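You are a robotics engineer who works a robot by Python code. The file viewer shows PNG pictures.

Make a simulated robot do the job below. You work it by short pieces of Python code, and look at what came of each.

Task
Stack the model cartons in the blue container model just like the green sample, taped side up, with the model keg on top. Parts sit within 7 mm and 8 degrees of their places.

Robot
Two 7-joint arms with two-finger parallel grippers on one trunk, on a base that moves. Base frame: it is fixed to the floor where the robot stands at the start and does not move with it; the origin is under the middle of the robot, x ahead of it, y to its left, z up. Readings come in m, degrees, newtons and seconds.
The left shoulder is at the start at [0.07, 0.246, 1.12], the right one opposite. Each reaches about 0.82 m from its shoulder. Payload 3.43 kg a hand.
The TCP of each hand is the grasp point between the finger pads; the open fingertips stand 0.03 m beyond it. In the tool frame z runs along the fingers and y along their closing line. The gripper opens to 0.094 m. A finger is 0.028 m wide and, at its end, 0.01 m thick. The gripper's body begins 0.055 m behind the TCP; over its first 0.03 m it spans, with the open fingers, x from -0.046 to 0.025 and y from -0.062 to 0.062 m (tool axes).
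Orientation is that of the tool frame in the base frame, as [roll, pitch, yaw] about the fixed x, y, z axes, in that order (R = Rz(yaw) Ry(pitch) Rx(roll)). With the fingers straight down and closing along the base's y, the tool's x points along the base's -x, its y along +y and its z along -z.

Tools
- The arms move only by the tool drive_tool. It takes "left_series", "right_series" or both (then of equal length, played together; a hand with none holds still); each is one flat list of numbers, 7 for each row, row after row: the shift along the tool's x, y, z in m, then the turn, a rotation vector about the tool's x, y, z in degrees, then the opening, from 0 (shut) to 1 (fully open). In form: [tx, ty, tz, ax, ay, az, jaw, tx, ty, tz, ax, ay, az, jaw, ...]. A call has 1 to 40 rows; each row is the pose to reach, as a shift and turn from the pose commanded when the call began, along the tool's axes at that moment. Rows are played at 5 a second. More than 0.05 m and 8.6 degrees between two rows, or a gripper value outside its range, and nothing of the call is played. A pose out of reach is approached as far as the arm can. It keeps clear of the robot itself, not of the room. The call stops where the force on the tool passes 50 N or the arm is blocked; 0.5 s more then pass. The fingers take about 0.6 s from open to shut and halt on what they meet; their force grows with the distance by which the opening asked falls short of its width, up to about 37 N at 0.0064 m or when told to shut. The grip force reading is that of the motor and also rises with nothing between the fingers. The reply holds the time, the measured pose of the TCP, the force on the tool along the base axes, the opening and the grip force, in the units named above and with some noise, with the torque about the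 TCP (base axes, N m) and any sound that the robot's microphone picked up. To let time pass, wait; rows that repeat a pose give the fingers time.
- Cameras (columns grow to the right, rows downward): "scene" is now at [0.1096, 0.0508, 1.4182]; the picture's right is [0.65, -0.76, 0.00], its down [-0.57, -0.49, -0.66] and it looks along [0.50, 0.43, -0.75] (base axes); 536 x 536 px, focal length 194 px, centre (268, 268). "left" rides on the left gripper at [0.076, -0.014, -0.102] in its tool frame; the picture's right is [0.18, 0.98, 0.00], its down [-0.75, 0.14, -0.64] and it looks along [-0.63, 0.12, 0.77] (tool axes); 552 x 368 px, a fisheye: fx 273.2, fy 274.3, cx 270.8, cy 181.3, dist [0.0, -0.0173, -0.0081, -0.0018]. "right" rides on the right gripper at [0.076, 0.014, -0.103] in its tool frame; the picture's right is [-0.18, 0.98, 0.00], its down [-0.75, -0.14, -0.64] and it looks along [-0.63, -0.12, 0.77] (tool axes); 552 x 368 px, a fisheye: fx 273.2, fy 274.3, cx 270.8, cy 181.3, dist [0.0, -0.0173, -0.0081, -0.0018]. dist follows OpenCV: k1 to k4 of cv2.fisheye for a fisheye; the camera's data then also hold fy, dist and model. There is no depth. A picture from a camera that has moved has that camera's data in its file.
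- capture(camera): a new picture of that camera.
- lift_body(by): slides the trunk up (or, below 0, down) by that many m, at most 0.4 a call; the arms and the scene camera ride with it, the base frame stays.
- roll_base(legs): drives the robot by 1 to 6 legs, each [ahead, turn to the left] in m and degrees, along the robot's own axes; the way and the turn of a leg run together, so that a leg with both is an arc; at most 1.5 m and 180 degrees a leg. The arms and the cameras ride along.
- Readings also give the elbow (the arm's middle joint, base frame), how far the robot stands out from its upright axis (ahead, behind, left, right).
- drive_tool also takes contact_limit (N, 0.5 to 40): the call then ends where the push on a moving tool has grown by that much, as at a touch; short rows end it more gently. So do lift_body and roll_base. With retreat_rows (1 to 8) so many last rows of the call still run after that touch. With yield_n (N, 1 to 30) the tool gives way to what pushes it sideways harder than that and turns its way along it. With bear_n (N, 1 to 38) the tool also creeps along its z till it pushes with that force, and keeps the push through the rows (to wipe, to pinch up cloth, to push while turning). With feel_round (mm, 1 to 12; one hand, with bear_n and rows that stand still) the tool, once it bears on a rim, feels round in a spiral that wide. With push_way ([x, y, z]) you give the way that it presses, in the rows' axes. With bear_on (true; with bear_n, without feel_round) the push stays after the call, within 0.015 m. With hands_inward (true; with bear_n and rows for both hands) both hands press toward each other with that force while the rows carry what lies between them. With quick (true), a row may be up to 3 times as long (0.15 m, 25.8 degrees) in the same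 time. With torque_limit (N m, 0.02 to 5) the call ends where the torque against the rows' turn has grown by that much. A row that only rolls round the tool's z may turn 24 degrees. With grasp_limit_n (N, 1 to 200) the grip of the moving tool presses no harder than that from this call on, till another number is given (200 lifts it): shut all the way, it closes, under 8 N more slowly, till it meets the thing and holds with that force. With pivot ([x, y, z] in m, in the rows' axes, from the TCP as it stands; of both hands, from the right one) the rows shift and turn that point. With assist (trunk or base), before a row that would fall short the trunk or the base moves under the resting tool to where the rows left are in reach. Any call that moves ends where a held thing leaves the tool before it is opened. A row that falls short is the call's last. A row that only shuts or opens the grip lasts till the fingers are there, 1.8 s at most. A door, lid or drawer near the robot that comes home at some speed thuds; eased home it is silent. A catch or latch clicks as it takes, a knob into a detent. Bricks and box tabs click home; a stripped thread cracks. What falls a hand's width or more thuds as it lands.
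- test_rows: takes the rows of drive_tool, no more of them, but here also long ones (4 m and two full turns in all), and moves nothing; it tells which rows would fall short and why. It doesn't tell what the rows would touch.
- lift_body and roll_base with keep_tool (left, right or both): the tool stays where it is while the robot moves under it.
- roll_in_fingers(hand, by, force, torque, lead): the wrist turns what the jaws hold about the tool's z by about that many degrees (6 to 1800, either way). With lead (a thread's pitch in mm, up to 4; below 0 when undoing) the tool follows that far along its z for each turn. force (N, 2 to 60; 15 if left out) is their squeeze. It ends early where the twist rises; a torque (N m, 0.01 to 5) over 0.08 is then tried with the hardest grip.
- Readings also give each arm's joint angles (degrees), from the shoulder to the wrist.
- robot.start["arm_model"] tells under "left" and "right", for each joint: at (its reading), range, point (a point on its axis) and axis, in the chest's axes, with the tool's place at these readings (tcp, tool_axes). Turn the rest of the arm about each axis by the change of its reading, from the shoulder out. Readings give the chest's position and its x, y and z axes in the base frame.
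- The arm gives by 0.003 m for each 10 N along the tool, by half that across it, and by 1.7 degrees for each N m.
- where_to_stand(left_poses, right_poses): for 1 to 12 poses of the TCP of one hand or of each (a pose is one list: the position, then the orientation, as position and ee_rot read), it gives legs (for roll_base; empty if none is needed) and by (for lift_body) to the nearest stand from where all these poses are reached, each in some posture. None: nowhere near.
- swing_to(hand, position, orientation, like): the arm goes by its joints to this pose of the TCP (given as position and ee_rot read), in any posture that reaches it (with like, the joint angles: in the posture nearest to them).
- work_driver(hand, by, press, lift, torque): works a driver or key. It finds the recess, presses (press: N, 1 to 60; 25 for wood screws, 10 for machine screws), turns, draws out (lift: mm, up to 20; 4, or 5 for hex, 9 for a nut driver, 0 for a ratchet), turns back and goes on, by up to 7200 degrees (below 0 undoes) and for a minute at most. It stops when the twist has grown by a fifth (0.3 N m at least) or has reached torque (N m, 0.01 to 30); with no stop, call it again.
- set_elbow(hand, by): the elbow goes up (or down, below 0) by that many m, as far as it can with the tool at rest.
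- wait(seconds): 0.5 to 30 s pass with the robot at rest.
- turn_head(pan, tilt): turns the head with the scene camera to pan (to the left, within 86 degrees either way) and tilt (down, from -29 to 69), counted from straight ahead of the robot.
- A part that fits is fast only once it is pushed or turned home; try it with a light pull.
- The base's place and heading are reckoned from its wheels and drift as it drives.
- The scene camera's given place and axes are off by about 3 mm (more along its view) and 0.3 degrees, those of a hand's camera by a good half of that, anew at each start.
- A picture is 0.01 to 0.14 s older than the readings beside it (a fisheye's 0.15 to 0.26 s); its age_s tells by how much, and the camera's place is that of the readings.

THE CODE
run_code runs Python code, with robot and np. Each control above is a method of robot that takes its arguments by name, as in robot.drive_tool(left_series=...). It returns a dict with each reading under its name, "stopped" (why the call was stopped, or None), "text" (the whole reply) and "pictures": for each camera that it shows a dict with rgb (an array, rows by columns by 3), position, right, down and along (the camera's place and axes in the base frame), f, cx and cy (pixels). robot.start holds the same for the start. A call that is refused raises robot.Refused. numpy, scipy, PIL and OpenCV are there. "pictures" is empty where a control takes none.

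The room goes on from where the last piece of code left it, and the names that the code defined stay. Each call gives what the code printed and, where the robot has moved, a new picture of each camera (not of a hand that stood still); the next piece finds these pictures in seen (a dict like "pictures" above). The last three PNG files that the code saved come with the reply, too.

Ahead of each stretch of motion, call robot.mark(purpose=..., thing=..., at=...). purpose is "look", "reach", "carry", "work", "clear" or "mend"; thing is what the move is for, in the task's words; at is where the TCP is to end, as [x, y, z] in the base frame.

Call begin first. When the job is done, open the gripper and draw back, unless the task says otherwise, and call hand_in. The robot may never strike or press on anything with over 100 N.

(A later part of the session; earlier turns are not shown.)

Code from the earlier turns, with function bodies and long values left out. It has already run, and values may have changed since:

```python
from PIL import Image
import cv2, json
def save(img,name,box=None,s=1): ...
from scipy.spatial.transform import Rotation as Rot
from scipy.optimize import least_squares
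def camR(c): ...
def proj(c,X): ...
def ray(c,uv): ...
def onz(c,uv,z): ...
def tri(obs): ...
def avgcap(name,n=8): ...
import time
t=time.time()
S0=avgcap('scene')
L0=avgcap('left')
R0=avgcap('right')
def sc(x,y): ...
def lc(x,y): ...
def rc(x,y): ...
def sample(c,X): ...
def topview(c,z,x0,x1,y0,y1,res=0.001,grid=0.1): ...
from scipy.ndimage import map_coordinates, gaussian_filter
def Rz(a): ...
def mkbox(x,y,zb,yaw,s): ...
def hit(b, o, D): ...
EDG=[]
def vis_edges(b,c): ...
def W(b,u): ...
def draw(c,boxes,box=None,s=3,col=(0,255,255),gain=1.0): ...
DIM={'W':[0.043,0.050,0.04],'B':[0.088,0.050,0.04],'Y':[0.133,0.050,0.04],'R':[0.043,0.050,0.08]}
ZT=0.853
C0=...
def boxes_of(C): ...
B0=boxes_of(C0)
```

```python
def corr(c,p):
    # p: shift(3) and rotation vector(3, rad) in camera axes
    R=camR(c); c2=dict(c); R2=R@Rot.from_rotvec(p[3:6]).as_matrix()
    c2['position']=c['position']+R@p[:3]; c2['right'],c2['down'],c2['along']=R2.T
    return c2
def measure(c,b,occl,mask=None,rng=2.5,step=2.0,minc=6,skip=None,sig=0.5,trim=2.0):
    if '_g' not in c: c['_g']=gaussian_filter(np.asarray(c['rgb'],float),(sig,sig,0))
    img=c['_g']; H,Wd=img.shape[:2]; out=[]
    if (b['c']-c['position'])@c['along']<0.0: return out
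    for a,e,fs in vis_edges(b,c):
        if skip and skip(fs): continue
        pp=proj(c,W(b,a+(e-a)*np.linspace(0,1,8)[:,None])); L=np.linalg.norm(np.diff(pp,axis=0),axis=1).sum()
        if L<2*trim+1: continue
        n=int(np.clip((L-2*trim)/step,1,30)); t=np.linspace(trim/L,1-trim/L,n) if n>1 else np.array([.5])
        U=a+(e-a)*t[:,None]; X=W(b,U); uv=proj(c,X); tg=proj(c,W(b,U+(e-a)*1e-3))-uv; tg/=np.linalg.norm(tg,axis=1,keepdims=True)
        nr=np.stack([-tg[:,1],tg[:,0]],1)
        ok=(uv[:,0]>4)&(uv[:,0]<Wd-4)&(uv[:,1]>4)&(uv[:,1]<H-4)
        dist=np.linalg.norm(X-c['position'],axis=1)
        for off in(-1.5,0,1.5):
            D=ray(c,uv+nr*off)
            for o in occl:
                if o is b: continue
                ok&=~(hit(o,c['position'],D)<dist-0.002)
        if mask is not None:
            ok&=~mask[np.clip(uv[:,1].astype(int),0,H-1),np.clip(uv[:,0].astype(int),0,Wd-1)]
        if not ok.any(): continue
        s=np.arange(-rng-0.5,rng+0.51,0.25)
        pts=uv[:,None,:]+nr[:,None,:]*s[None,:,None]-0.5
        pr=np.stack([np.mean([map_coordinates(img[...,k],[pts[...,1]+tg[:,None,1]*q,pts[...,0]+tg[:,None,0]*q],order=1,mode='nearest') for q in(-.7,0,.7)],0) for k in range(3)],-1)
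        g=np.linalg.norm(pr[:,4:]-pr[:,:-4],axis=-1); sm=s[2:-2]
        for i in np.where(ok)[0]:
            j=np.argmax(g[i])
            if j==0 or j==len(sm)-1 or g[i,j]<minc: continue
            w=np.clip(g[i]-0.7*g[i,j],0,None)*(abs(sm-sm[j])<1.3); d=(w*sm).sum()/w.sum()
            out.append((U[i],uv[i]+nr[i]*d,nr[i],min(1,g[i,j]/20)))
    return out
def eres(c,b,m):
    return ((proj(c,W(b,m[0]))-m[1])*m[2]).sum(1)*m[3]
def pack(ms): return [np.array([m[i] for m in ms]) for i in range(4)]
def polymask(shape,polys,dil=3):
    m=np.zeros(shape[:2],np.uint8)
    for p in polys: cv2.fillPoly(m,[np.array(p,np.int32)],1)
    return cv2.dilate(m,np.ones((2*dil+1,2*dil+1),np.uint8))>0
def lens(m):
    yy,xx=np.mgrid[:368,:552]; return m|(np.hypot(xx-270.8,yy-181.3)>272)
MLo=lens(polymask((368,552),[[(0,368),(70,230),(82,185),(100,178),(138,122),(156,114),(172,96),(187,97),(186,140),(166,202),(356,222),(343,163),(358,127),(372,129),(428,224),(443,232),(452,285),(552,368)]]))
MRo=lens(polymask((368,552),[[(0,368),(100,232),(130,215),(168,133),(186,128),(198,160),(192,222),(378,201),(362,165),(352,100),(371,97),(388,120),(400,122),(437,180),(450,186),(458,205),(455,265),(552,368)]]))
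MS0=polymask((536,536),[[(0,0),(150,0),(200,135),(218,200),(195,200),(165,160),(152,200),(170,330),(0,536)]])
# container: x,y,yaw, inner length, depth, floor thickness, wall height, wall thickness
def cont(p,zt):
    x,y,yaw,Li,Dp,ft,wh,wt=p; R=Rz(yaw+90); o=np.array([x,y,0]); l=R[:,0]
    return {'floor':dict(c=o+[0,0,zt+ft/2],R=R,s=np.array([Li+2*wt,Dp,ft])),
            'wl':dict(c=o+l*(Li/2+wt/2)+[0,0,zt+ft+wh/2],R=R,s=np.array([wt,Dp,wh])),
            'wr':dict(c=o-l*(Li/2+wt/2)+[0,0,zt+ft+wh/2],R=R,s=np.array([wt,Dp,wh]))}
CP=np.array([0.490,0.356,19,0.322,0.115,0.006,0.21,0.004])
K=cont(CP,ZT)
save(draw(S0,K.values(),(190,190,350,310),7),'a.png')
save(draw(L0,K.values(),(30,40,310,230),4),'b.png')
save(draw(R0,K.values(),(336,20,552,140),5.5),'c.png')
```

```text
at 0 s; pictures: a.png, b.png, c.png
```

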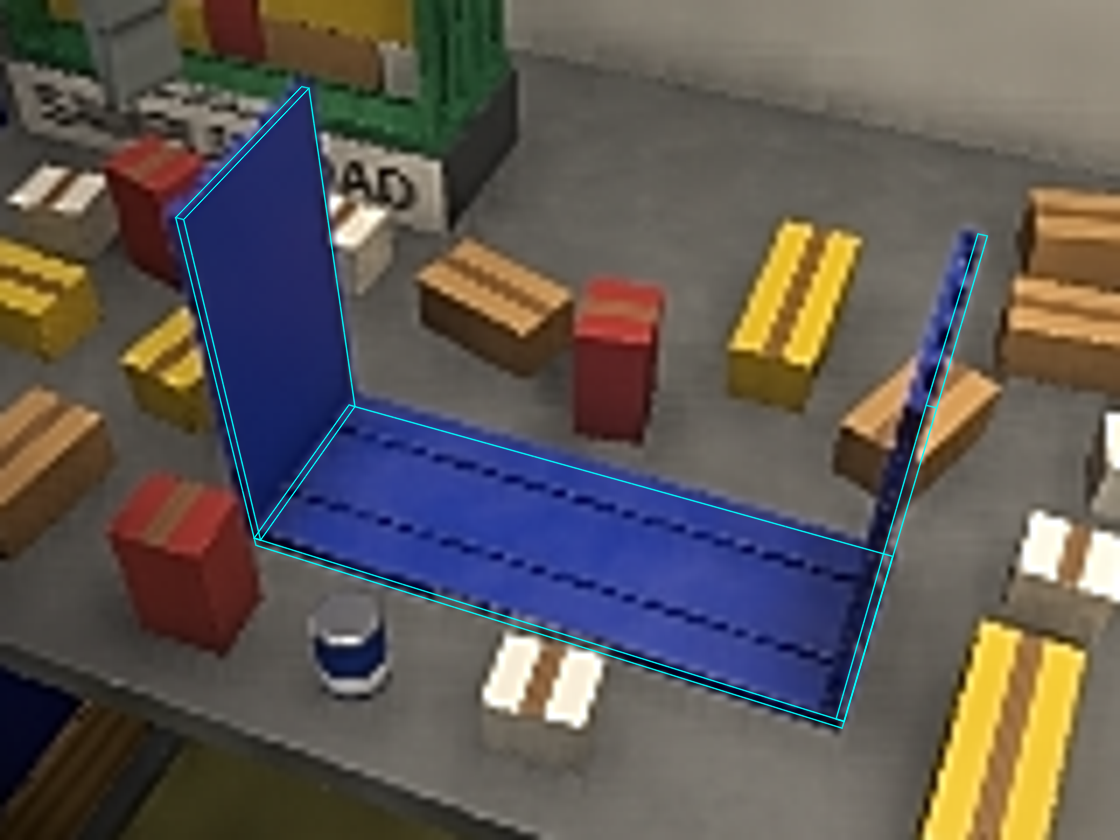

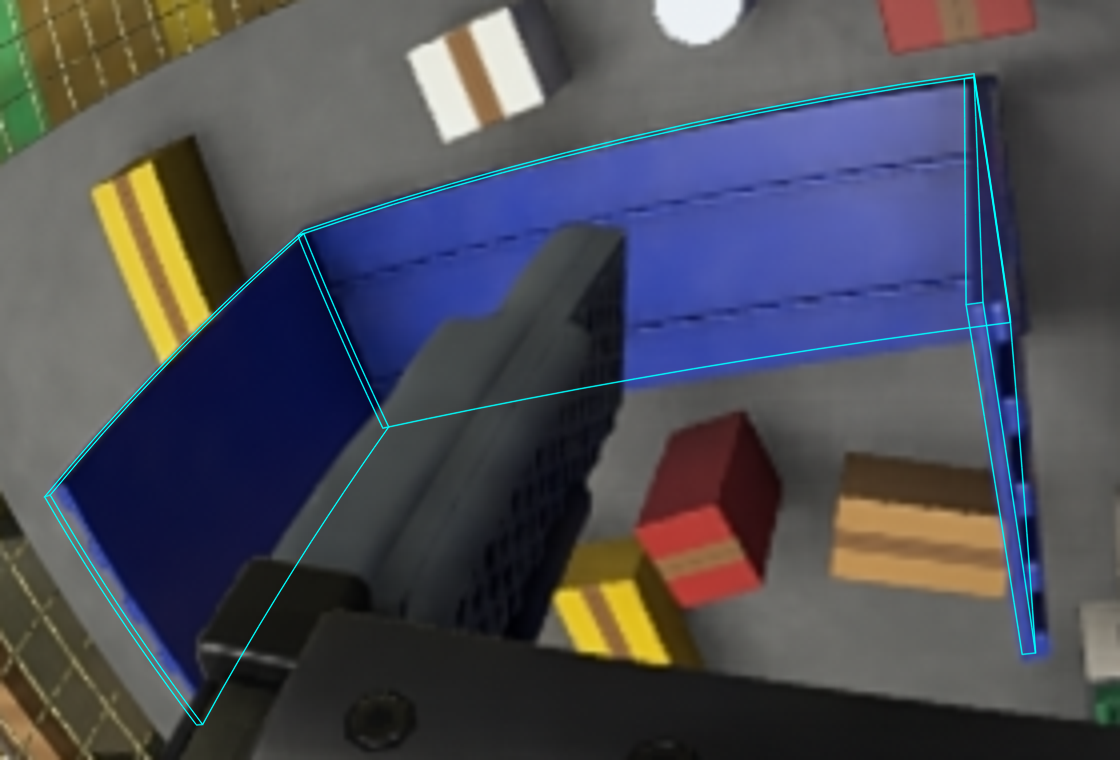

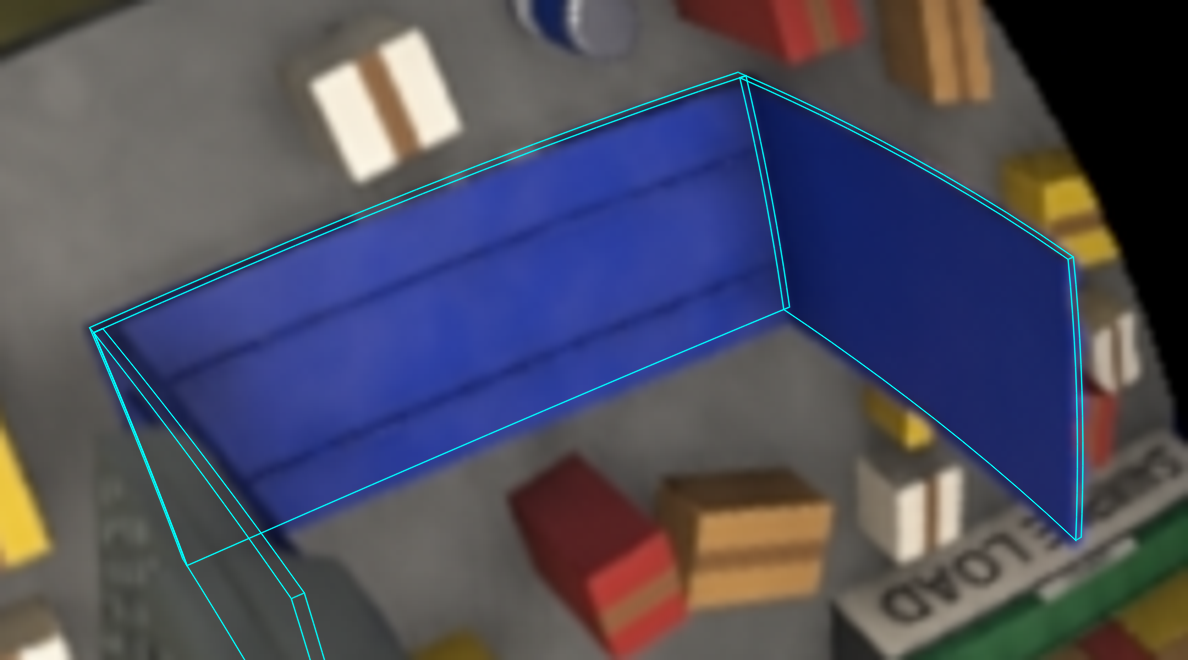

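```python
names=list(C0)
cams=[S0,L0,R0]; masks=[MS0,MLo,MRo]
def unpack(p):
    g=p[:7]; zt=g[0]; D={'W':[g[1],g[4],g[5]],'B':[g[2],g[4],g[5]],'Y':[g[3],g[4],g[5]],'R':[g[1],g[4],g[6]]}
    q=p[7:7+3*len(names)].reshape(-1,3); cc=p[7+3*len(names):].reshape(-1,6)
    return {k:mkbox(v[0],v[1],zt,v[2],D[k[0]]) for k,v in zip(names,q)},[corr(c,x) for c,x in zip(cams,cc)],cc
p=np.r_[ZT,0.043,0.088,0.133,0.05,0.04,0.08,np.array([C0[k] for k in names]).ravel(),np.zeros(18)]
sg=np.array([[.002,.002,.004,.005,.005,.005],[.0012,.0012,.002,.003,.003,.003],[.0012,.0012,.002,.003,.003,.003]])
for c in cams: c['_g']=gaussian_filter(c['rgb'],(.5,.5,0))
for it in range(5):
    Bx,cs,_=unpack(p); occ=list(Bx.values())+[dict(k,s=k['s']+0.008) for n,k in K.items() if n!='floor']
    M={}
    for i,c in enumerate(cs):
        for k in names:
            m=measure(c,Bx[k],occ,masks[i],rng=2.5 if it<2 else 1.5)
            if m: M[i,k]=pack(m)
    p0=p.copy()
    def f(p):
        Bx,cs,cc=unpack(p)
        return np.concatenate([eres(cs[i],Bx[k],m) for (i,k),m in M.items()]+[(cc/sg).ravel()*1.0,(p-p0)[7:7+54]*np.tile([1,1,.001],18)])
    r=least_squares(f,p,loss='soft_l1',f_scale=0.4,x_scale='jac'); p=r.x
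    print(it,len(r.fun),np.std(r.fun),p[:7])
Bx,cs,cc=unpack(p); print(cc)
for k,v in zip(names,p[7:61].reshape(-1,3)): print(k,v)
save(draw(cs[0],Bx.values(),(140,190,380,330),5),'a.png')
save(draw(cs[1],Bx.values(),(40,0,490,230),2.8),'b.png')
```

```text
0 1800 0.3514889578995539 [0.8522 0.0426 0.087  0.1323 0.0494 0.0381 0.0779]
1 1803 0.3756079921528059 [0.8524 0.0424 0.0866 0.1321 0.0494 0.038  0.0775]
2 1785 0.24418718477575055 [0.852  0.0425 0.087  0.1323 0.0494 0.0381 0.0776]
3 1779 0.23837805437221884 [0.852  0.0425 0.087  0.1323 0.0495 0.038  0.0776]
4 1780 0.23726365005390845 [0.852  0.0425 0.087  0.1323 0.0495 0.038  0.0776]
[[ 0.0011  0.0005  0.0019 -0.0023  0.0009 -0.0036]
 [ 0.0001  0.0001 -0.0007  0.0018 -0.0028 -0.001 ]
 [ 0.0001 -0.0001 -0.0001  0.002  -0.0012 -0.    ]]
W1 [ 0.3958  0.2925 24.9115]
W2 [ 0.6315  0.1369 15.9773]
W3 [ 0.7347  0.1401 28.1716]
W4 [ 0.5849  0.6311 15.5934]
W5 [ 0.4884  0.7965 24.4687]
Y1 [ 0.5079  0.1088 17.1997]
Y2 [ 0.7196  0.3646 20.4677]
Y3 [0.4776 0.6147 8.9743]
Y4 [  0.4068   0.769  104.4026]
B1 [ 0.3233  0.6132 10.9882]
B2 [ 0.2509  0.7616 92.4979]
B3 [ 0.6017  0.509  91.0708]
B4 [ 0.6797  0.2541 -3.2032]
B5 [  0.8142   0.2196 114.3603]
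B6 [  0.9144   0.2552 122.7113]
R1 [ 0.3319  0.4742 20.7988]
R2 [  0.5936   0.4059 118.9969]
R3 [0.5175 0.7202 9.804 ]
at 0 s; pictures: a.png, b.png
```

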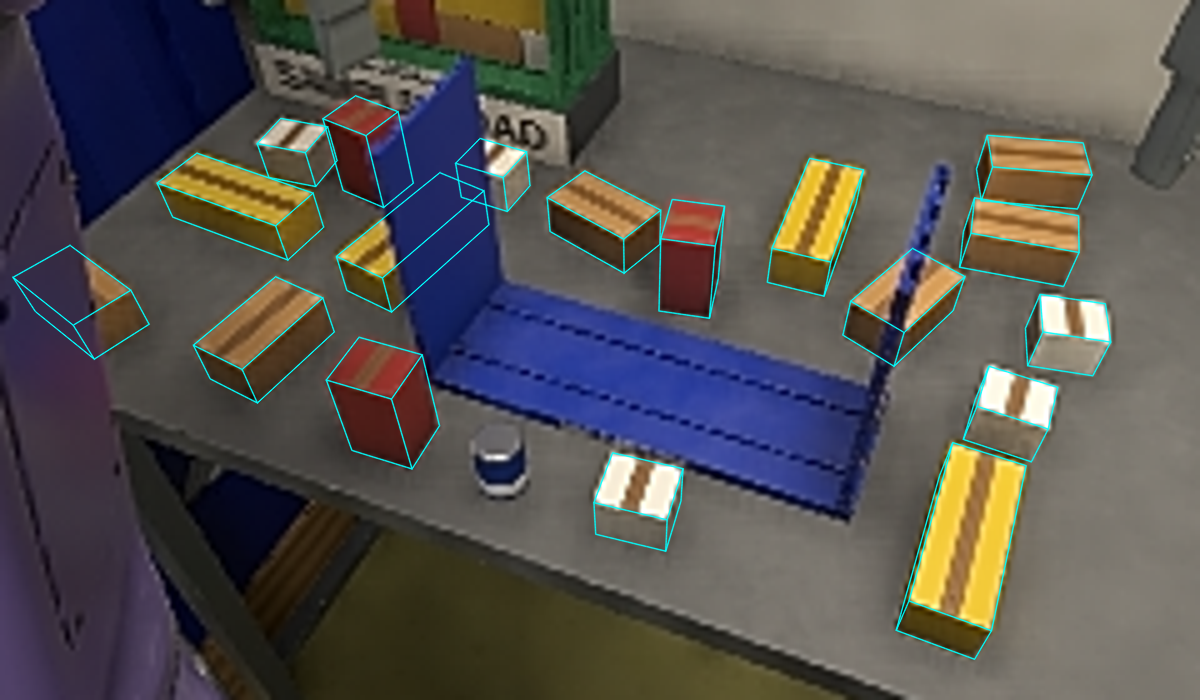

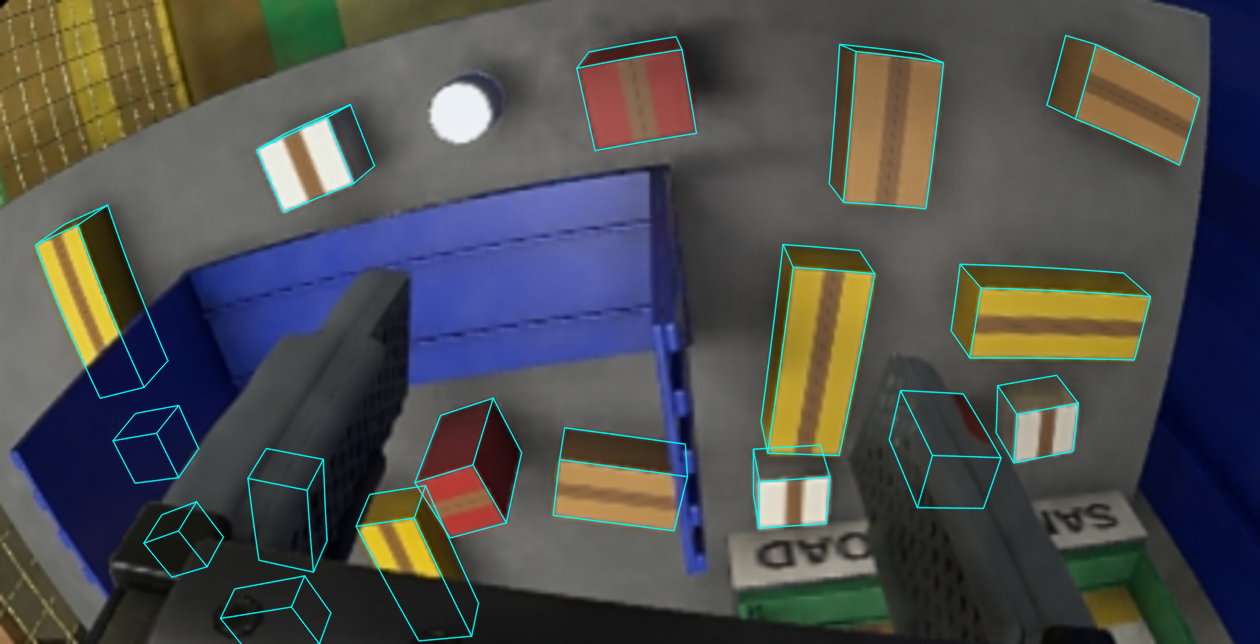

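```python
CAL={'scene':cc[0].copy(),'left':cc[1].copy(),'right':cc[2].copy()}
CB={k:v.copy() for k,v in zip(names,p[7:61].reshape(-1,3))}
ZT=0.852
# general 3D segment measuring
def mseg(c,A,Bp,occl,mask=None,rng=2.5,step=3,kind='edge',minc=5,trim=3):
    if '_g' not in c: c['_g']=gaussian_filter(np.asarray(c['rgb'],float),(.5,.5,0))
    img=c['_g'];H,Wd=img.shape[:2]
    tt=np.linspace(0,1,60); X=A+(Bp-A)*tt[:,None]
    front=(X-c['position'])@c['along']>-0.0
    pp=proj(c,X); cl=np.r_[0,np.cumsum(np.linalg.norm(np.diff(pp,axis=0),axis=1))]; L=cl[-1]
    if L<2*trim+1 or not front.any(): return []
    n=int(np.clip((L-2*trim)/step,2,50)); t=np.interp(np.linspace(trim,L-trim,n),cl,tt)
    X=A+(Bp-A)*t[:,None]; uv=proj(c,X); tg=proj(c,X+(Bp-A)*1e-3)-uv; tg/=np.linalg.norm(tg,axis=1,keepdims=True); nr=np.stack([-tg[:,1],tg[:,0]],1)
    ok=(uv[:,0]>4)&(uv[:,0]<Wd-4)&(uv[:,1]>4)&(uv[:,1]<H-4)&((X-c['position'])@c['along']>0)
    dist=np.linalg.norm(X-c['position'],axis=1)
    for off in(-2,0,2):
        D=ray(c,uv+nr*off)
        for o in occl: ok&=~(hit(o,c['position'],D)<dist-0.004)
    if mask is not None: ok&=~mask[np.clip(uv[:,1].astype(int),0,H-1),np.clip(uv[:,0].astype(int),0,Wd-1)]
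    pad=0.5 if kind=='edge' else 2.0
    s=np.arange(-rng-pad,rng+pad+.01,0.25); pts=uv[:,None,:]+nr[:,None,:]*s[None,:,None]-0.5
    pr=np.stack([np.mean([map_coordinates(img[...,k],[pts[...,1]+tg[:,None,1]*q,pts[...,0]+tg[:,None,0]*q],order=1,mode='nearest') for q in(-1.4,-.7,0,.7,1.4)],0) for k in range(3)],-1)
    if kind=='edge': g=np.linalg.norm(pr[:,4:]-pr[:,:-4],axis=-1); sm=s[2:-2]
    else: v=pr[...,2]; g=(v[:,16:]+v[:,:-16])/2-v[:,8:-8]; sm=s[8:-8]
    out=[]
    for i in np.where(ok)[0]:
        j=np.argmax(g[i])
        if j==0 or j==len(sm)-1 or g[i,j]<minc: continue
        w=np.clip(g[i]-0.7*g[i,j],0,None)*(abs(sm-sm[j])<1.3); d=(w*sm).sum()/w.sum()
        out.append((t[i],uv[i]+nr[i]*d,nr[i],min(1,g[i,j]/15)))
    return out
def csegs(q):
    x,y,yaw,Li,Dp,zf,zw,ls,Dw=q; R=Rz(yaw); o=np.array([x,y,0])
    P_=lambda d,l,z:o+R@np.array([d,l,z])
    h=Li/2;e=Dp/2;w=Dw/2
    S={'line_f':(P_(-ls/2,-h+.01,zf),P_(-ls/2,h-.01,zf),'line'),'line_b':(P_(ls/2,-h+.01,zf),P_(ls/2,h-.01,zf),'line'),
       'back':(P_(e,-h+.01,zf),P_(e,h-.01,zf),'edge'),'front':(P_(-e,-h,zf),P_(-e,h,zf),'edge')}
    for n,s in(('L',1),('R',-1)):
        S[n+'foot']=(P_(-w,s*h,zf),P_(w,s*h,zf),'edge'); S[n+'top']=(P_(-w,s*h,zw),P_(w,s*h,zw),'edge')
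        S[n+'vb']=(P_(w,s*h,zf),P_(w,s*h,zw),'edge'); S[n+'vf']=(P_(-w,s*h,zf),P_(-w,s*h,zw),'edge')
    return S
def drawsegs(c,S,box,s,gain=1):
    im=draw(c,[],box,s,gain=gain)
    for k,(A,Bp,_) in S.items():
        uv=(proj(c,A+(Bp-A)*np.linspace(0,1,20)[:,None])-box[:2])*s-0.5
        cv2.polylines(im,[np.round(uv*16).astype(np.int32)],False,(0,255,255),1,cv2.LINE_AA,4)
    return im
q=np.array([0.493,0.358,18.7,0.318,0.12,0.858,1.07,0.054,0.12])
use=[(0,['line_f','line_b','back','Lfoot','Lvb']),(1,['line_f','line_b','back','Lfoot','Rfoot','Rtop','Rvb']),(2,['line_f','line_b','back','Lfoot','Lvb','Ltop'])]
for it in range(4):
    S=csegs(q); M={}
    for i,ks in use:
        for k in ks:
            m=mseg(cs[i],S[k][0],S[k][1],list(Bx.values()),masks[i],kind=S[k][2],rng=2.5 if it<2 else 1.5)
            if m: M[i,k]=pack(m)
    def f(q):
        S=csegs(q)
        return np.concatenate([((proj(cs[i],S[k][0]+(S[k][1]-S[k][0])*m[0][:,None])-m[1])*m[2]).sum(1)*m[3] for (i,k),m in M.items()])
    r=least_squares(f,q,loss='soft_l1',f_scale=.4,x_scale='jac'); q=r.x; print(len(r.fun),r.fun.std(),q)
S=csegs(q)
save(drawsegs(cs[0],S,(190,190,350,310),7),'a.png')
save(drawsegs(cs[1],S,(30,40,310,230),4),'b.png')
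save(drawsegs(cs[2],S,(336,20,552,140),5.5),'c.png')
```

```text
337 0.393507118035382 [ 0.4884  0.3583 18.5281  0.314   0.1193  0.865   1.0692  0.0559  0.1199]
351 0.3484114024633846 [ 0.4883  0.3583 18.5261  0.3136  0.1192  0.8652  1.068   0.0559  0.1195]
340 0.21398354542912876 [ 0.4882  0.3581 18.5056  0.3131  0.1192  0.8655  1.068   0.0558  0.119 ]
339 0.20864375086907422 [ 0.4881  0.358  18.495   0.3127  0.1191  0.8657  1.0681  0.0558  0.1188]
at 0 s; pictures: a.png, b.png, c.png
```

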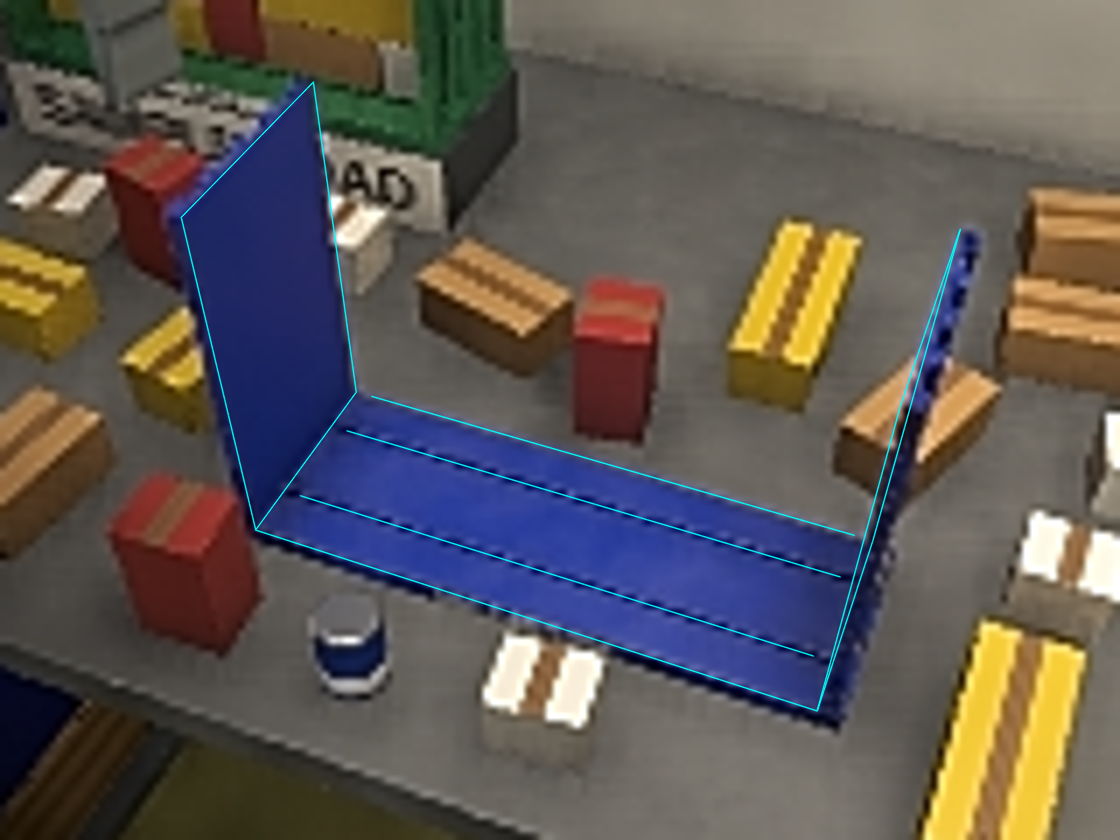

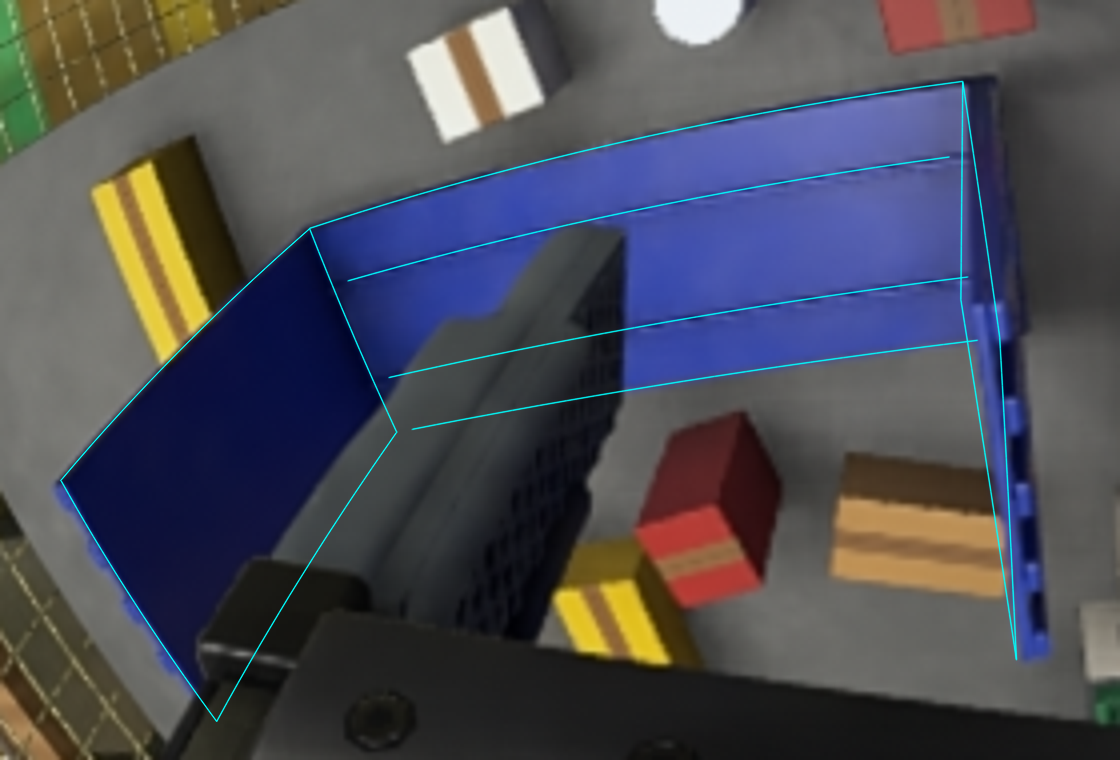

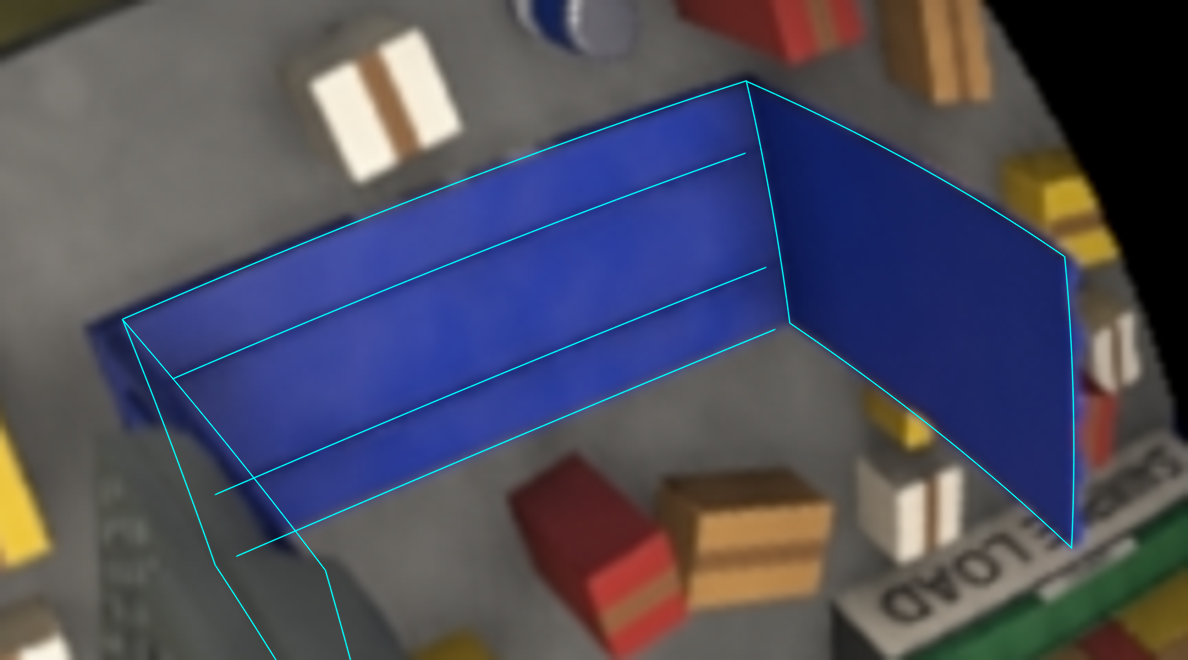

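```python
AM=robot.start['arm_model']
def rod(a,t):
    K_=np.array([[0,-a[2],a[1]],[a[2],0,-a[0]],[-a[1],a[0],0]]); return np.eye(3)+np.sin(t)*K_+(1-np.cos(t))*K_@K_
ARM={}
for h in('left','right'):
    m=AM[h]; ax=np.array(m['axis']); ax/=np.linalg.norm(ax,axis=1,keepdims=True)
    u,_,vt=np.linalg.svd(np.array(m['tool_axes']).T)
    ARM[h]=dict(at=np.array(m['at']),rng=np.array(m['range']),pt=np.array(m['point']),ax=ax,tcp=np.array(m['tcp']),R=u@vt)
def fk(h,qd):
    m=ARM[h]; R=np.eye(3); t=np.zeros(3); pts=[];axs=[]
    for i in range(7):
        pts.append(R@m['pt'][i]+t); axs.append(R@m['ax'][i])
        Ri=rod(m['ax'][i],np.radians(qd[i]-m['at'][i])); t=t+R@(m['pt'][i]-Ri@m['pt'][i]); R=R@Ri
    return R@m['tcp']+t,R@m['R'],np.array(pts),np.array(axs)
print(fk('left',ARM['left']['at'])[:2]); print(Rot.from_euler('xyz',robot.start['left_ee_rot'],degrees=True).as_matrix())
for h in ARM: print(h,fk(h,np.zeros(7))[0:4])
T0=np.array([0.4881,0.358,0]); TY=18.5
def toT(v): return Rz(-TY)@(np.array([v[0],v[1],0])-T0)
CT={k:np.r_[toT(v)[:2],v[2]-TY] for k,v in CB.items()}
for k,v in CT.items(): print(k,v)
print('keg',toT([0.356,0.3853]),'robot',toT([0,0]),'table',toT([0.499,-0.2079]),toT([0.1622,0.8213]),'sample',toT([0.6504,0.602]))
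def gR(ang,tilt=0):
    # tool x points along heading ang; tilt>0 leans the hand toward the camera's side
    x=Rz(ang)[:,0]; z=np.array([0,0,-1.]); y=np.cross(z,x); t=np.radians(tilt)
    x2=x*np.cos(t)+z*np.sin(t); z2=z*np.cos(t)-x*np.sin(t)
    return np.stack([x2,y,z2],1)
def pose6(p,R): return list(map(float,p))+list(map(float,Rot.from_matrix(R).as_euler('xyz',degrees=True)))
r=robot.where_to_stand(right_poses=[pose6([0.9144,0.2552,0.89],gR(122.7)),pose6([0.53,0.23,0.9],gR(108.5,30))],left_poses=[pose6([0.4884,0.7965,0.89],gR(204)),pose6([0.25,0.76,0.89],gR(92))])
print(r['text'])
r=robot.test_rows(right_series=[0,0.2,0.2,0,0,-70,1])
print(r)
```

```text
(array([0.3465, 0.4829, 0.0782]), array([[-1.    ,  0.001 ,  0.0013],
       [ 0.001 ,  1.    ,  0.0011],
       [-0.0013,  0.0011, -1.    ]]))
[[-1.      0.0017  0.0017]
 [ 0.0017  1.      0.0017]
 [-0.0017  0.0017 -1.    ]]
left (array([ 0.0702,  0.2462, -0.8139]), array([[-1.    ,  0.0001,  0.0001],
       [ 0.0001,  1.    ,  0.0002],
       [-0.0001,  0.0002, -1.    ]]), array([[ 0.0699,  0.1769,  0.0001],
       [ 0.0699,  0.2461,  0.0001],
       [ 0.0699,  0.2461, -0.0867],
       [ 0.0403,  0.2462, -0.2894],
       [ 0.07  ,  0.2461, -0.3965],
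       [ 0.0701,  0.2462, -0.6239],
       [ 0.0701,  0.2462, -0.6789]]), array([[ 0.    , -1.    , -0.0001],
       [ 1.    ,  0.    ,  0.0001],
       [-0.0001, -0.0001,  1.    ],
       [ 0.    ,  1.    ,  0.0002],
       [-0.0001, -0.0002,  1.    ],
       [-0.0001, -0.866 ,  0.5   ],
       [-0.0001, -0.0002,  1.    ]]))
right (array([ 0.0701, -0.2465, -0.8138]), array([[-1.    , -0.0001,  0.0002],
       [-0.0001,  1.    , -0.0001],
       [-0.0002, -0.0001, -1.    ]]), array([[ 0.0699, -0.1772,  0.0001],
       [ 0.0699, -0.2464,  0.0002],
       [ 0.0699, -0.2464, -0.0867],
       [ 0.0402, -0.2464, -0.2893],
       [ 0.07  , -0.2464, -0.3964],
       [ 0.07  , -0.2464, -0.6238],
       [ 0.07  , -0.2464, -0.6788]]), array([[ 0.    , -1.    , -0.0001],
       [-1.    ,  0.0001, -0.0001],
       [ 0.0002,  0.    , -1.    ],
       [ 0.0001,  1.    , -0.    ],
       [ 0.0002, -0.    , -1.    ],
       [ 0.0002, -0.866 , -0.5001],
       [ 0.0002, -0.0001, -1.    ]]))
W1 [-0.1083 -0.0328  6.4115]
W2 [ 0.0659 -0.2552 -2.5227]
W3 [ 0.1647 -0.2849  9.6716]
W4 [ 0.1784  0.2282 -2.9066]
W5 [0.1394 0.4157 5.9687]
Y1 [-0.0603 -0.2426 -1.3003]
Y2 [ 0.2216 -0.0672  1.9677]
Y3 [ 0.0714  0.2468 -9.5257]
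Y4 [ 0.0533  0.4156 85.9026]
B1 [-0.0753  0.2943 -7.5118]
B2 [-0.0969  0.458  73.9979]
B3 [ 0.1556  0.1072 72.5708]
B4 [  0.1487  -0.1593 -21.7032]
B5 [ 0.2653 -0.2347 95.8603]
B6 [  0.3717  -0.2328 104.2113]
R1 [-0.1112  0.1598  2.2988]
R2 [  0.1152   0.012  100.4969]
R3 [ 0.1428  0.3341 -8.696 ]
keg [-0.1166  0.0678  0.    ] robot [-0.5765 -0.1846  0.    ] table [-0.1692 -0.5401  0.    ] [-0.1621  0.5428  0.    ] sample [0.2313 0.1799 0.    ]
legs: [[0.0, 26.6], [0.3354, 0.0], [0.0, 3.4]]
by: 0.0
{'stopped': None, 'text': 'right hand would fall short: row 1 (row 1: joint 7 at its end (1 is at the shoulder); short by 0.177 m and 44.0 degrees; no clear posture reaches the last pose from here; it does with the tool turned by [14.0, 6.0, 0.0] degrees about the base axes; with assist the robot looks for a place from which the rows are in reach)', 'right hand would fall short': 'row 1 (row 1: joint 7 at its end (1 is at the shoulder); short by 0.177 m and 44.0 degrees; no clear posture reaches the last pose from here; it does with the tool turned by [14.0, 6.0, 0.0] degrees about the base axes; with assist the robot looks for a place from which the rows are in reach)', 'pictures': {}}
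at 0 s; pictures: scene
```

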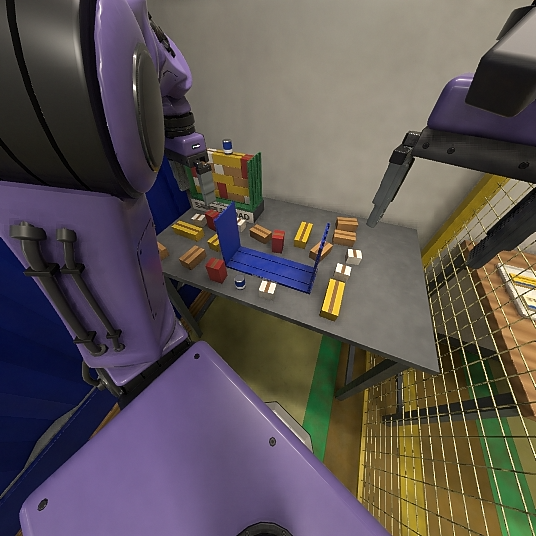

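```python
def rv(R): return Rot.from_matrix(R).as_rotvec()
# analytic IK: spherical shoulder, offset elbow, spherical wrist
def subp2(w1,w2,p_,q_):
    # R(w1,t1)R(w2,t2)p=q
    c=w1@w2; a=(c*(w2@p_)-w1@q_)/(c*c-1); b=(c*(w1@q_)-w2@p_)/(c*c-1); cr=np.cross(w1,w2)
    g2=(p_@p_-a*a-b*b-2*a*b*c)/(cr@cr)
    if g2<0: return []
    out=[]
    for g in(np.sqrt(g2),-np.sqrt(g2)):
        z=a*w1+b*w2+g*cr; out.append((subp1(w1,z,q_),subp1(w2,p_,z)))
    return out
def subp1(w,p_,q_):
    u=p_-w*(w@p_); v=q_-w*(w@q_); return np.arctan2(w@np.cross(u,v),u@v)
def dec3(ws,R):
    out=[]
    for t1,t2 in subp2(ws[0],ws[1],ws[2],R@ws[2]):
        Rr=(rod(ws[0],t1)@rod(ws[1],t2)).T@R; u=np.cross(ws[2],[1,0.1,0.]); out.append(np.degrees([t1,t2,subp1(ws[2],u,Rr@u)]))
    return out
Z0={h:fk(h,np.zeros(7)) for h in ARM}
Q4=np.linspace(2,144,285); DW={}
for h in ARM:
    _,_,pt,ax=Z0[h]; DW[h]=np.array([np.linalg.norm(pt[3]+rod(ax[3],np.radians(a))@(pt[5]-pt[3])-pt[1]) for a in Q4])
print(Q4[np.argmax(DW['left'])],DW['left'].max(),DW['left'][[0,-1]])
def ik(h,p_,R,psi):
    # chest frame. psi: elbow swivel, 0 = straight up, 90 = outward, 180 = down
    t0,R0_,pt,ax=Z0[h]; w=p_-R[:,2]*0.19; v=w-pt[1]; d=np.linalg.norm(v); i0=np.argmax(DW[h])
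    if d>DW[h][i0] or d<DW[h][-1]: return []
    q4=np.interp(-d,-DW[h][i0:],Q4[i0:]); R4=rod(ax[3],np.radians(q4)); v0=pt[3]+R4@(pt[5]-pt[3])-pt[1]
    def fr(v,e):
        a=v/np.linalg.norm(v); b=e-a*(a@e); b/=np.linalg.norm(b); return np.stack([a,b,np.cross(a,b)],1)
    a=v/d; up=np.array([0,0,1.])-a*a[2]; up/=np.linalg.norm(up); side=np.cross(up,a)*(1 if h=='left' else -1)
    e=up*np.cos(np.radians(psi))+side*np.sin(np.radians(psi))
    Rs=fr(v,e)@fr(v0,pt[3]-pt[1]).T; out=[]; rg=ARM[h]['rng']
    for s in dec3(ax[:3],Rs):
        if (s<rg[:3,0]).any() or (s>rg[:3,1]).any(): continue
        for wq in dec3(ax[4:],(Rs@R4).T@R@R0_.T):
            qq=np.r_[s,q4,wq]
            if (qq>=rg[:,0]).all() and (qq<=rg[:,1]).all(): out.append(qq)
    return out
def swivel(h,qq):
    _,_,pt,_=fk(h,qq); a=pt[5]-pt[1]; a/=np.linalg.norm(a); up=np.array([0,0,1.])-a*a[2]; up/=np.linalg.norm(up); side=np.cross(up,a)*(1 if h=='left' else -1); e=pt[3]-pt[1]
    return np.degrees(np.arctan2(e@side,e@up))
for h in ARM:
    p_,R,_,_=fk(h,ARM[h]['at']); ps=swivel(h,ARM[h]['at']); print(h,ps,ik(h,p_,R,ps))
def chest(stand,pT,RT):
    d,l,hd,z=stand; Rb=Rz(hd); return Rb.T@(np.asarray(pT)-[d,l,z]),Rb.T@RT
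def show(stand,h,pT,ang,tilt=0,psis=(20,40,60,80,100)):
    p_,R=chest(stand,pT,gR(ang,tilt))
    for ps in psis:
        print(' ',ps,[np.round(x).astype(int).tolist() for x in ik(h,p_,R,ps)])
st=(-0.38,0.0,10,1.2)
for h in ARM:
  for pT,ang,t in[([0,-0.125,0.905],90,30),([0,0.125,0.94],270,30),([0,0,1.15],180,0),([0,0,1.15],0,0)]:
    print(h,pT,ang,t); show(st,h,pT,ang,t)
```

```text
11.0 0.6268050854517025 [0.6249 0.2529]
left -18.003404053783644 [array([169.5937, -10.1505, -52.207 ,  98.9346,  45.1454, -99.5409, -22.7914]), array([169.5937, -10.1505, -52.207 ,  98.9346, 163.9593,  99.5423,  96.0206])]
right 38.39098563972389 [array([ 153.5277,    6.3166,   73.9797,   71.2798,   20.5429, -132.5707,  112.9165]), array([ 153.5277,    6.3166,   73.9797,   71.2798,  103.121 ,  132.5768, -164.5017])]
left [0, -0.125, 0.905] 90 30
  20 []
  40 [[114, -15, 49, 93, -32, -20, -29], [114, -15, 49, 93, 138, 20, 141]]
  60 [[101, -6, 59, 93, -63, -33, -5], [101, -6, 59, 93, 101, 33, 158]]
  80 [[87, 1, 71, 93, -76, -49, 4], [87, 1, 71, 93, 78, 49, 158]]
  100 [[72, 4, 85, 93, -85, -65, 7], [72, 4, 85, 93, 60, 65, 151]]
left [0, 0.125, 0.94] 270 30
  20 [[132, -15, 39, 105, 107, 73, -39]]
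  40 [[120, -3, 48, 105, -44, -89, -166], [120, -3, 48, 105, 84, 89, -38]]
  60 [[107, 7, 60, 105, -49, -108, -154], [107, 7, 60, 105, 62, 108, -43]]
  80 [[91, 13, 74, 105, -50, -131, -141], [91, 13, 74, 105, 35, 131, -56]]
  100 [[74, 16, 89, 105, -38, -164, -119], [74, 16, 89, 105, -6, 164, -86]]
left [0, 0, 1.15] 180 0
  20 [[154, -3, 54, 97, 1, -78, 73], [154, -3, 54, 97, 137, 78, -151]]
  40 [[140, 5, 67, 97, -15, -87, 89], [140, 5, 67, 97, 115, 87, -141]]
  60 [[125, 9, 81, 97, -25, -100, 104], [125, 9, 81, 97, 93, 100, -138]]
  80 [[109, 10, 95, 97, -31, -118, 119], [109, 10, 95, 97, 70, 118, -140]]
  100 [[93, 6, 110, 97, -29, -141, 138], [93, 6, 110, 97, 41, 141, -152]]
left [0, 0, 1.15] 0 0
  20 [[154, -3, 54, 97, 1, -78, -107], [154, -3, 54, 97, 137, 78, 29]]
  40 [[140, 5, 67, 97, -15, -87, -91], [140, 5, 67, 97, 115, 87, 39]]
  60 [[125, 9, 81, 97, -25, -100, -76], [125, 9, 81, 97, 93, 100, 42]]
  80 [[109, 10, 95, 97, -31, -118, -61], [109, 10, 95, 97, 70, 118, 40]]
  100 [[93, 6, 110, 97, -29, -141, -42], [93, 6, 110, 97, 41, 141, 28]]
right [0, -0.125, 0.905] 90 30
  20 [[132, -1, 26, 121, -44, -61, -167], [132, -1, 26, 121, 103, 61, -20]]
  40 [[122, 14, 35, 121, -53, -80, -154], [122, 14, 35, 121, 82, 80, -19]]
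  60 [[109, 28, 48, 121, -57, -101, -143], [109, 28, 48, 121, 61, 101, -25]]
  80 [[90, 38, 66, 121, -56, -124, -132], [90, 38, 66, 121, 37, 124, -38]]
  100 [[67, 42, 90, 121, -47, -155, -114], [67, 42, 90, 121, 1, 155, -66]]
right [0, 0.125, 0.94] 270 30
  20 [[135, -6, 34, 115, 48, -7, -98], [135, -6, 34, 115, -136, 7, 79]]
  40 [[124, 8, 43, 115, -70, -15, 12]]
  60 [[110, 19, 55, 115, -83, -33, 23]]
  80 [[93, 28, 72, 115, -88, -51, 25]]
  100 [[72, 30, 90, 115, -91, -69, 25], [72, 30, 90, 115, 51, 69, 167]]
right [0, 0, 1.15] 180 0
  20 [[166, 12, 40, 117, -1, -73, 79], [166, 12, 40, 117, 139, 73, -142]]
  40 [[152, 25, 54, 117, -16, -83, 97], [152, 25, 54, 117, 117, 83, -130]]
  60 [[134, 33, 71, 117, -25, -98, 115], [134, 33, 71, 117, 96, 98, -125], [-46, 147, -109, 117, -25, -98, 115], [-46, 147, -109, 117, 96, 98, -125]]
  80 [[112, 36, 92, 117, -27, -117, 132], [112, 36, 92, 117, 74, 117, -127]]
  100 [[91, 32, 113, 117, -22, -143, 154], [91, 32, 113, 117, 45, 143, -139]]
right [0, 0, 1.15] 0 0
  20 [[166, 12, 40, 117, -1, -73, -101], [166, 12, 40, 117, 139, 73, 38]]
  40 [[152, 25, 54, 117, -16, -83, -83], [152, 25, 54, 117, 117, 83, 50]]
  60 [[134, 33, 71, 117, -25, -98, -65], [134, 33, 71, 117, 96, 98, 55], [-46, 147, -109, 117, -25, -98, -65], [-46, 147, -109, 117, 96, 98, 55]]
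  80 [[112, 36, 92, 117, -27, -117, -48], [112, 36, 92, 117, 74, 117, 53]]
  100 [[91, 32, 113, 117, -22, -143, -26], [91, 32, 113, 117, 45, 143, 41]]
at 0 s; pictures: none, as the robot has not moved
```

```python
def topT(c,z,x0,x1,y0,y1,res=0.001,grid=0.1,gain=1,T0_=None,TY_=None):
    T0_=T0 if T0_ is None else T0_; TY_=TY if TY_ is None else TY_
    xs=np.arange(x1,x0,-res); ys=np.arange(y1,y0,-res)
    X=np.stack(np.broadcast_arrays(xs[:,None],ys[None,:],z),-1)@Rz(TY_).T+T0_
    im=(sample(c,X)*gain).clip(0,255).astype(np.uint8).copy(); im[(X-c['position'])@c['along']<0.01]=0
    if grid:
      for gx in np.arange(np.ceil(x0/grid)*grid,x1,grid):
        r=int(round((x1-gx)/res)); cv2.line(im,(0,r),(im.shape[1],r),(0,255,255),1); cv2.putText(im,'%.2f'%gx,(2,r-2),0,0.4,(0,255,255))
      for gy in np.arange(np.ceil(y0/grid)*grid,y1,grid):
        r=int(round((y1-gy)/res)); cv2.line(im,(r,0),(r,im.shape[0]),(0,255,255),1); cv2.putText(im,'%.2f'%gy,(r+2,12),0,0.4,(0,255,255))
    return im
save(topT(cs[0],0,-1.2,0.8,-1.2,1.2,0.002,0.2,1.6),'a.png')
save((S0['rgb']*1.5).clip(0,255),'b.png',None,2)
```

```text
at 0 s; pictures: a.png, b.png
```

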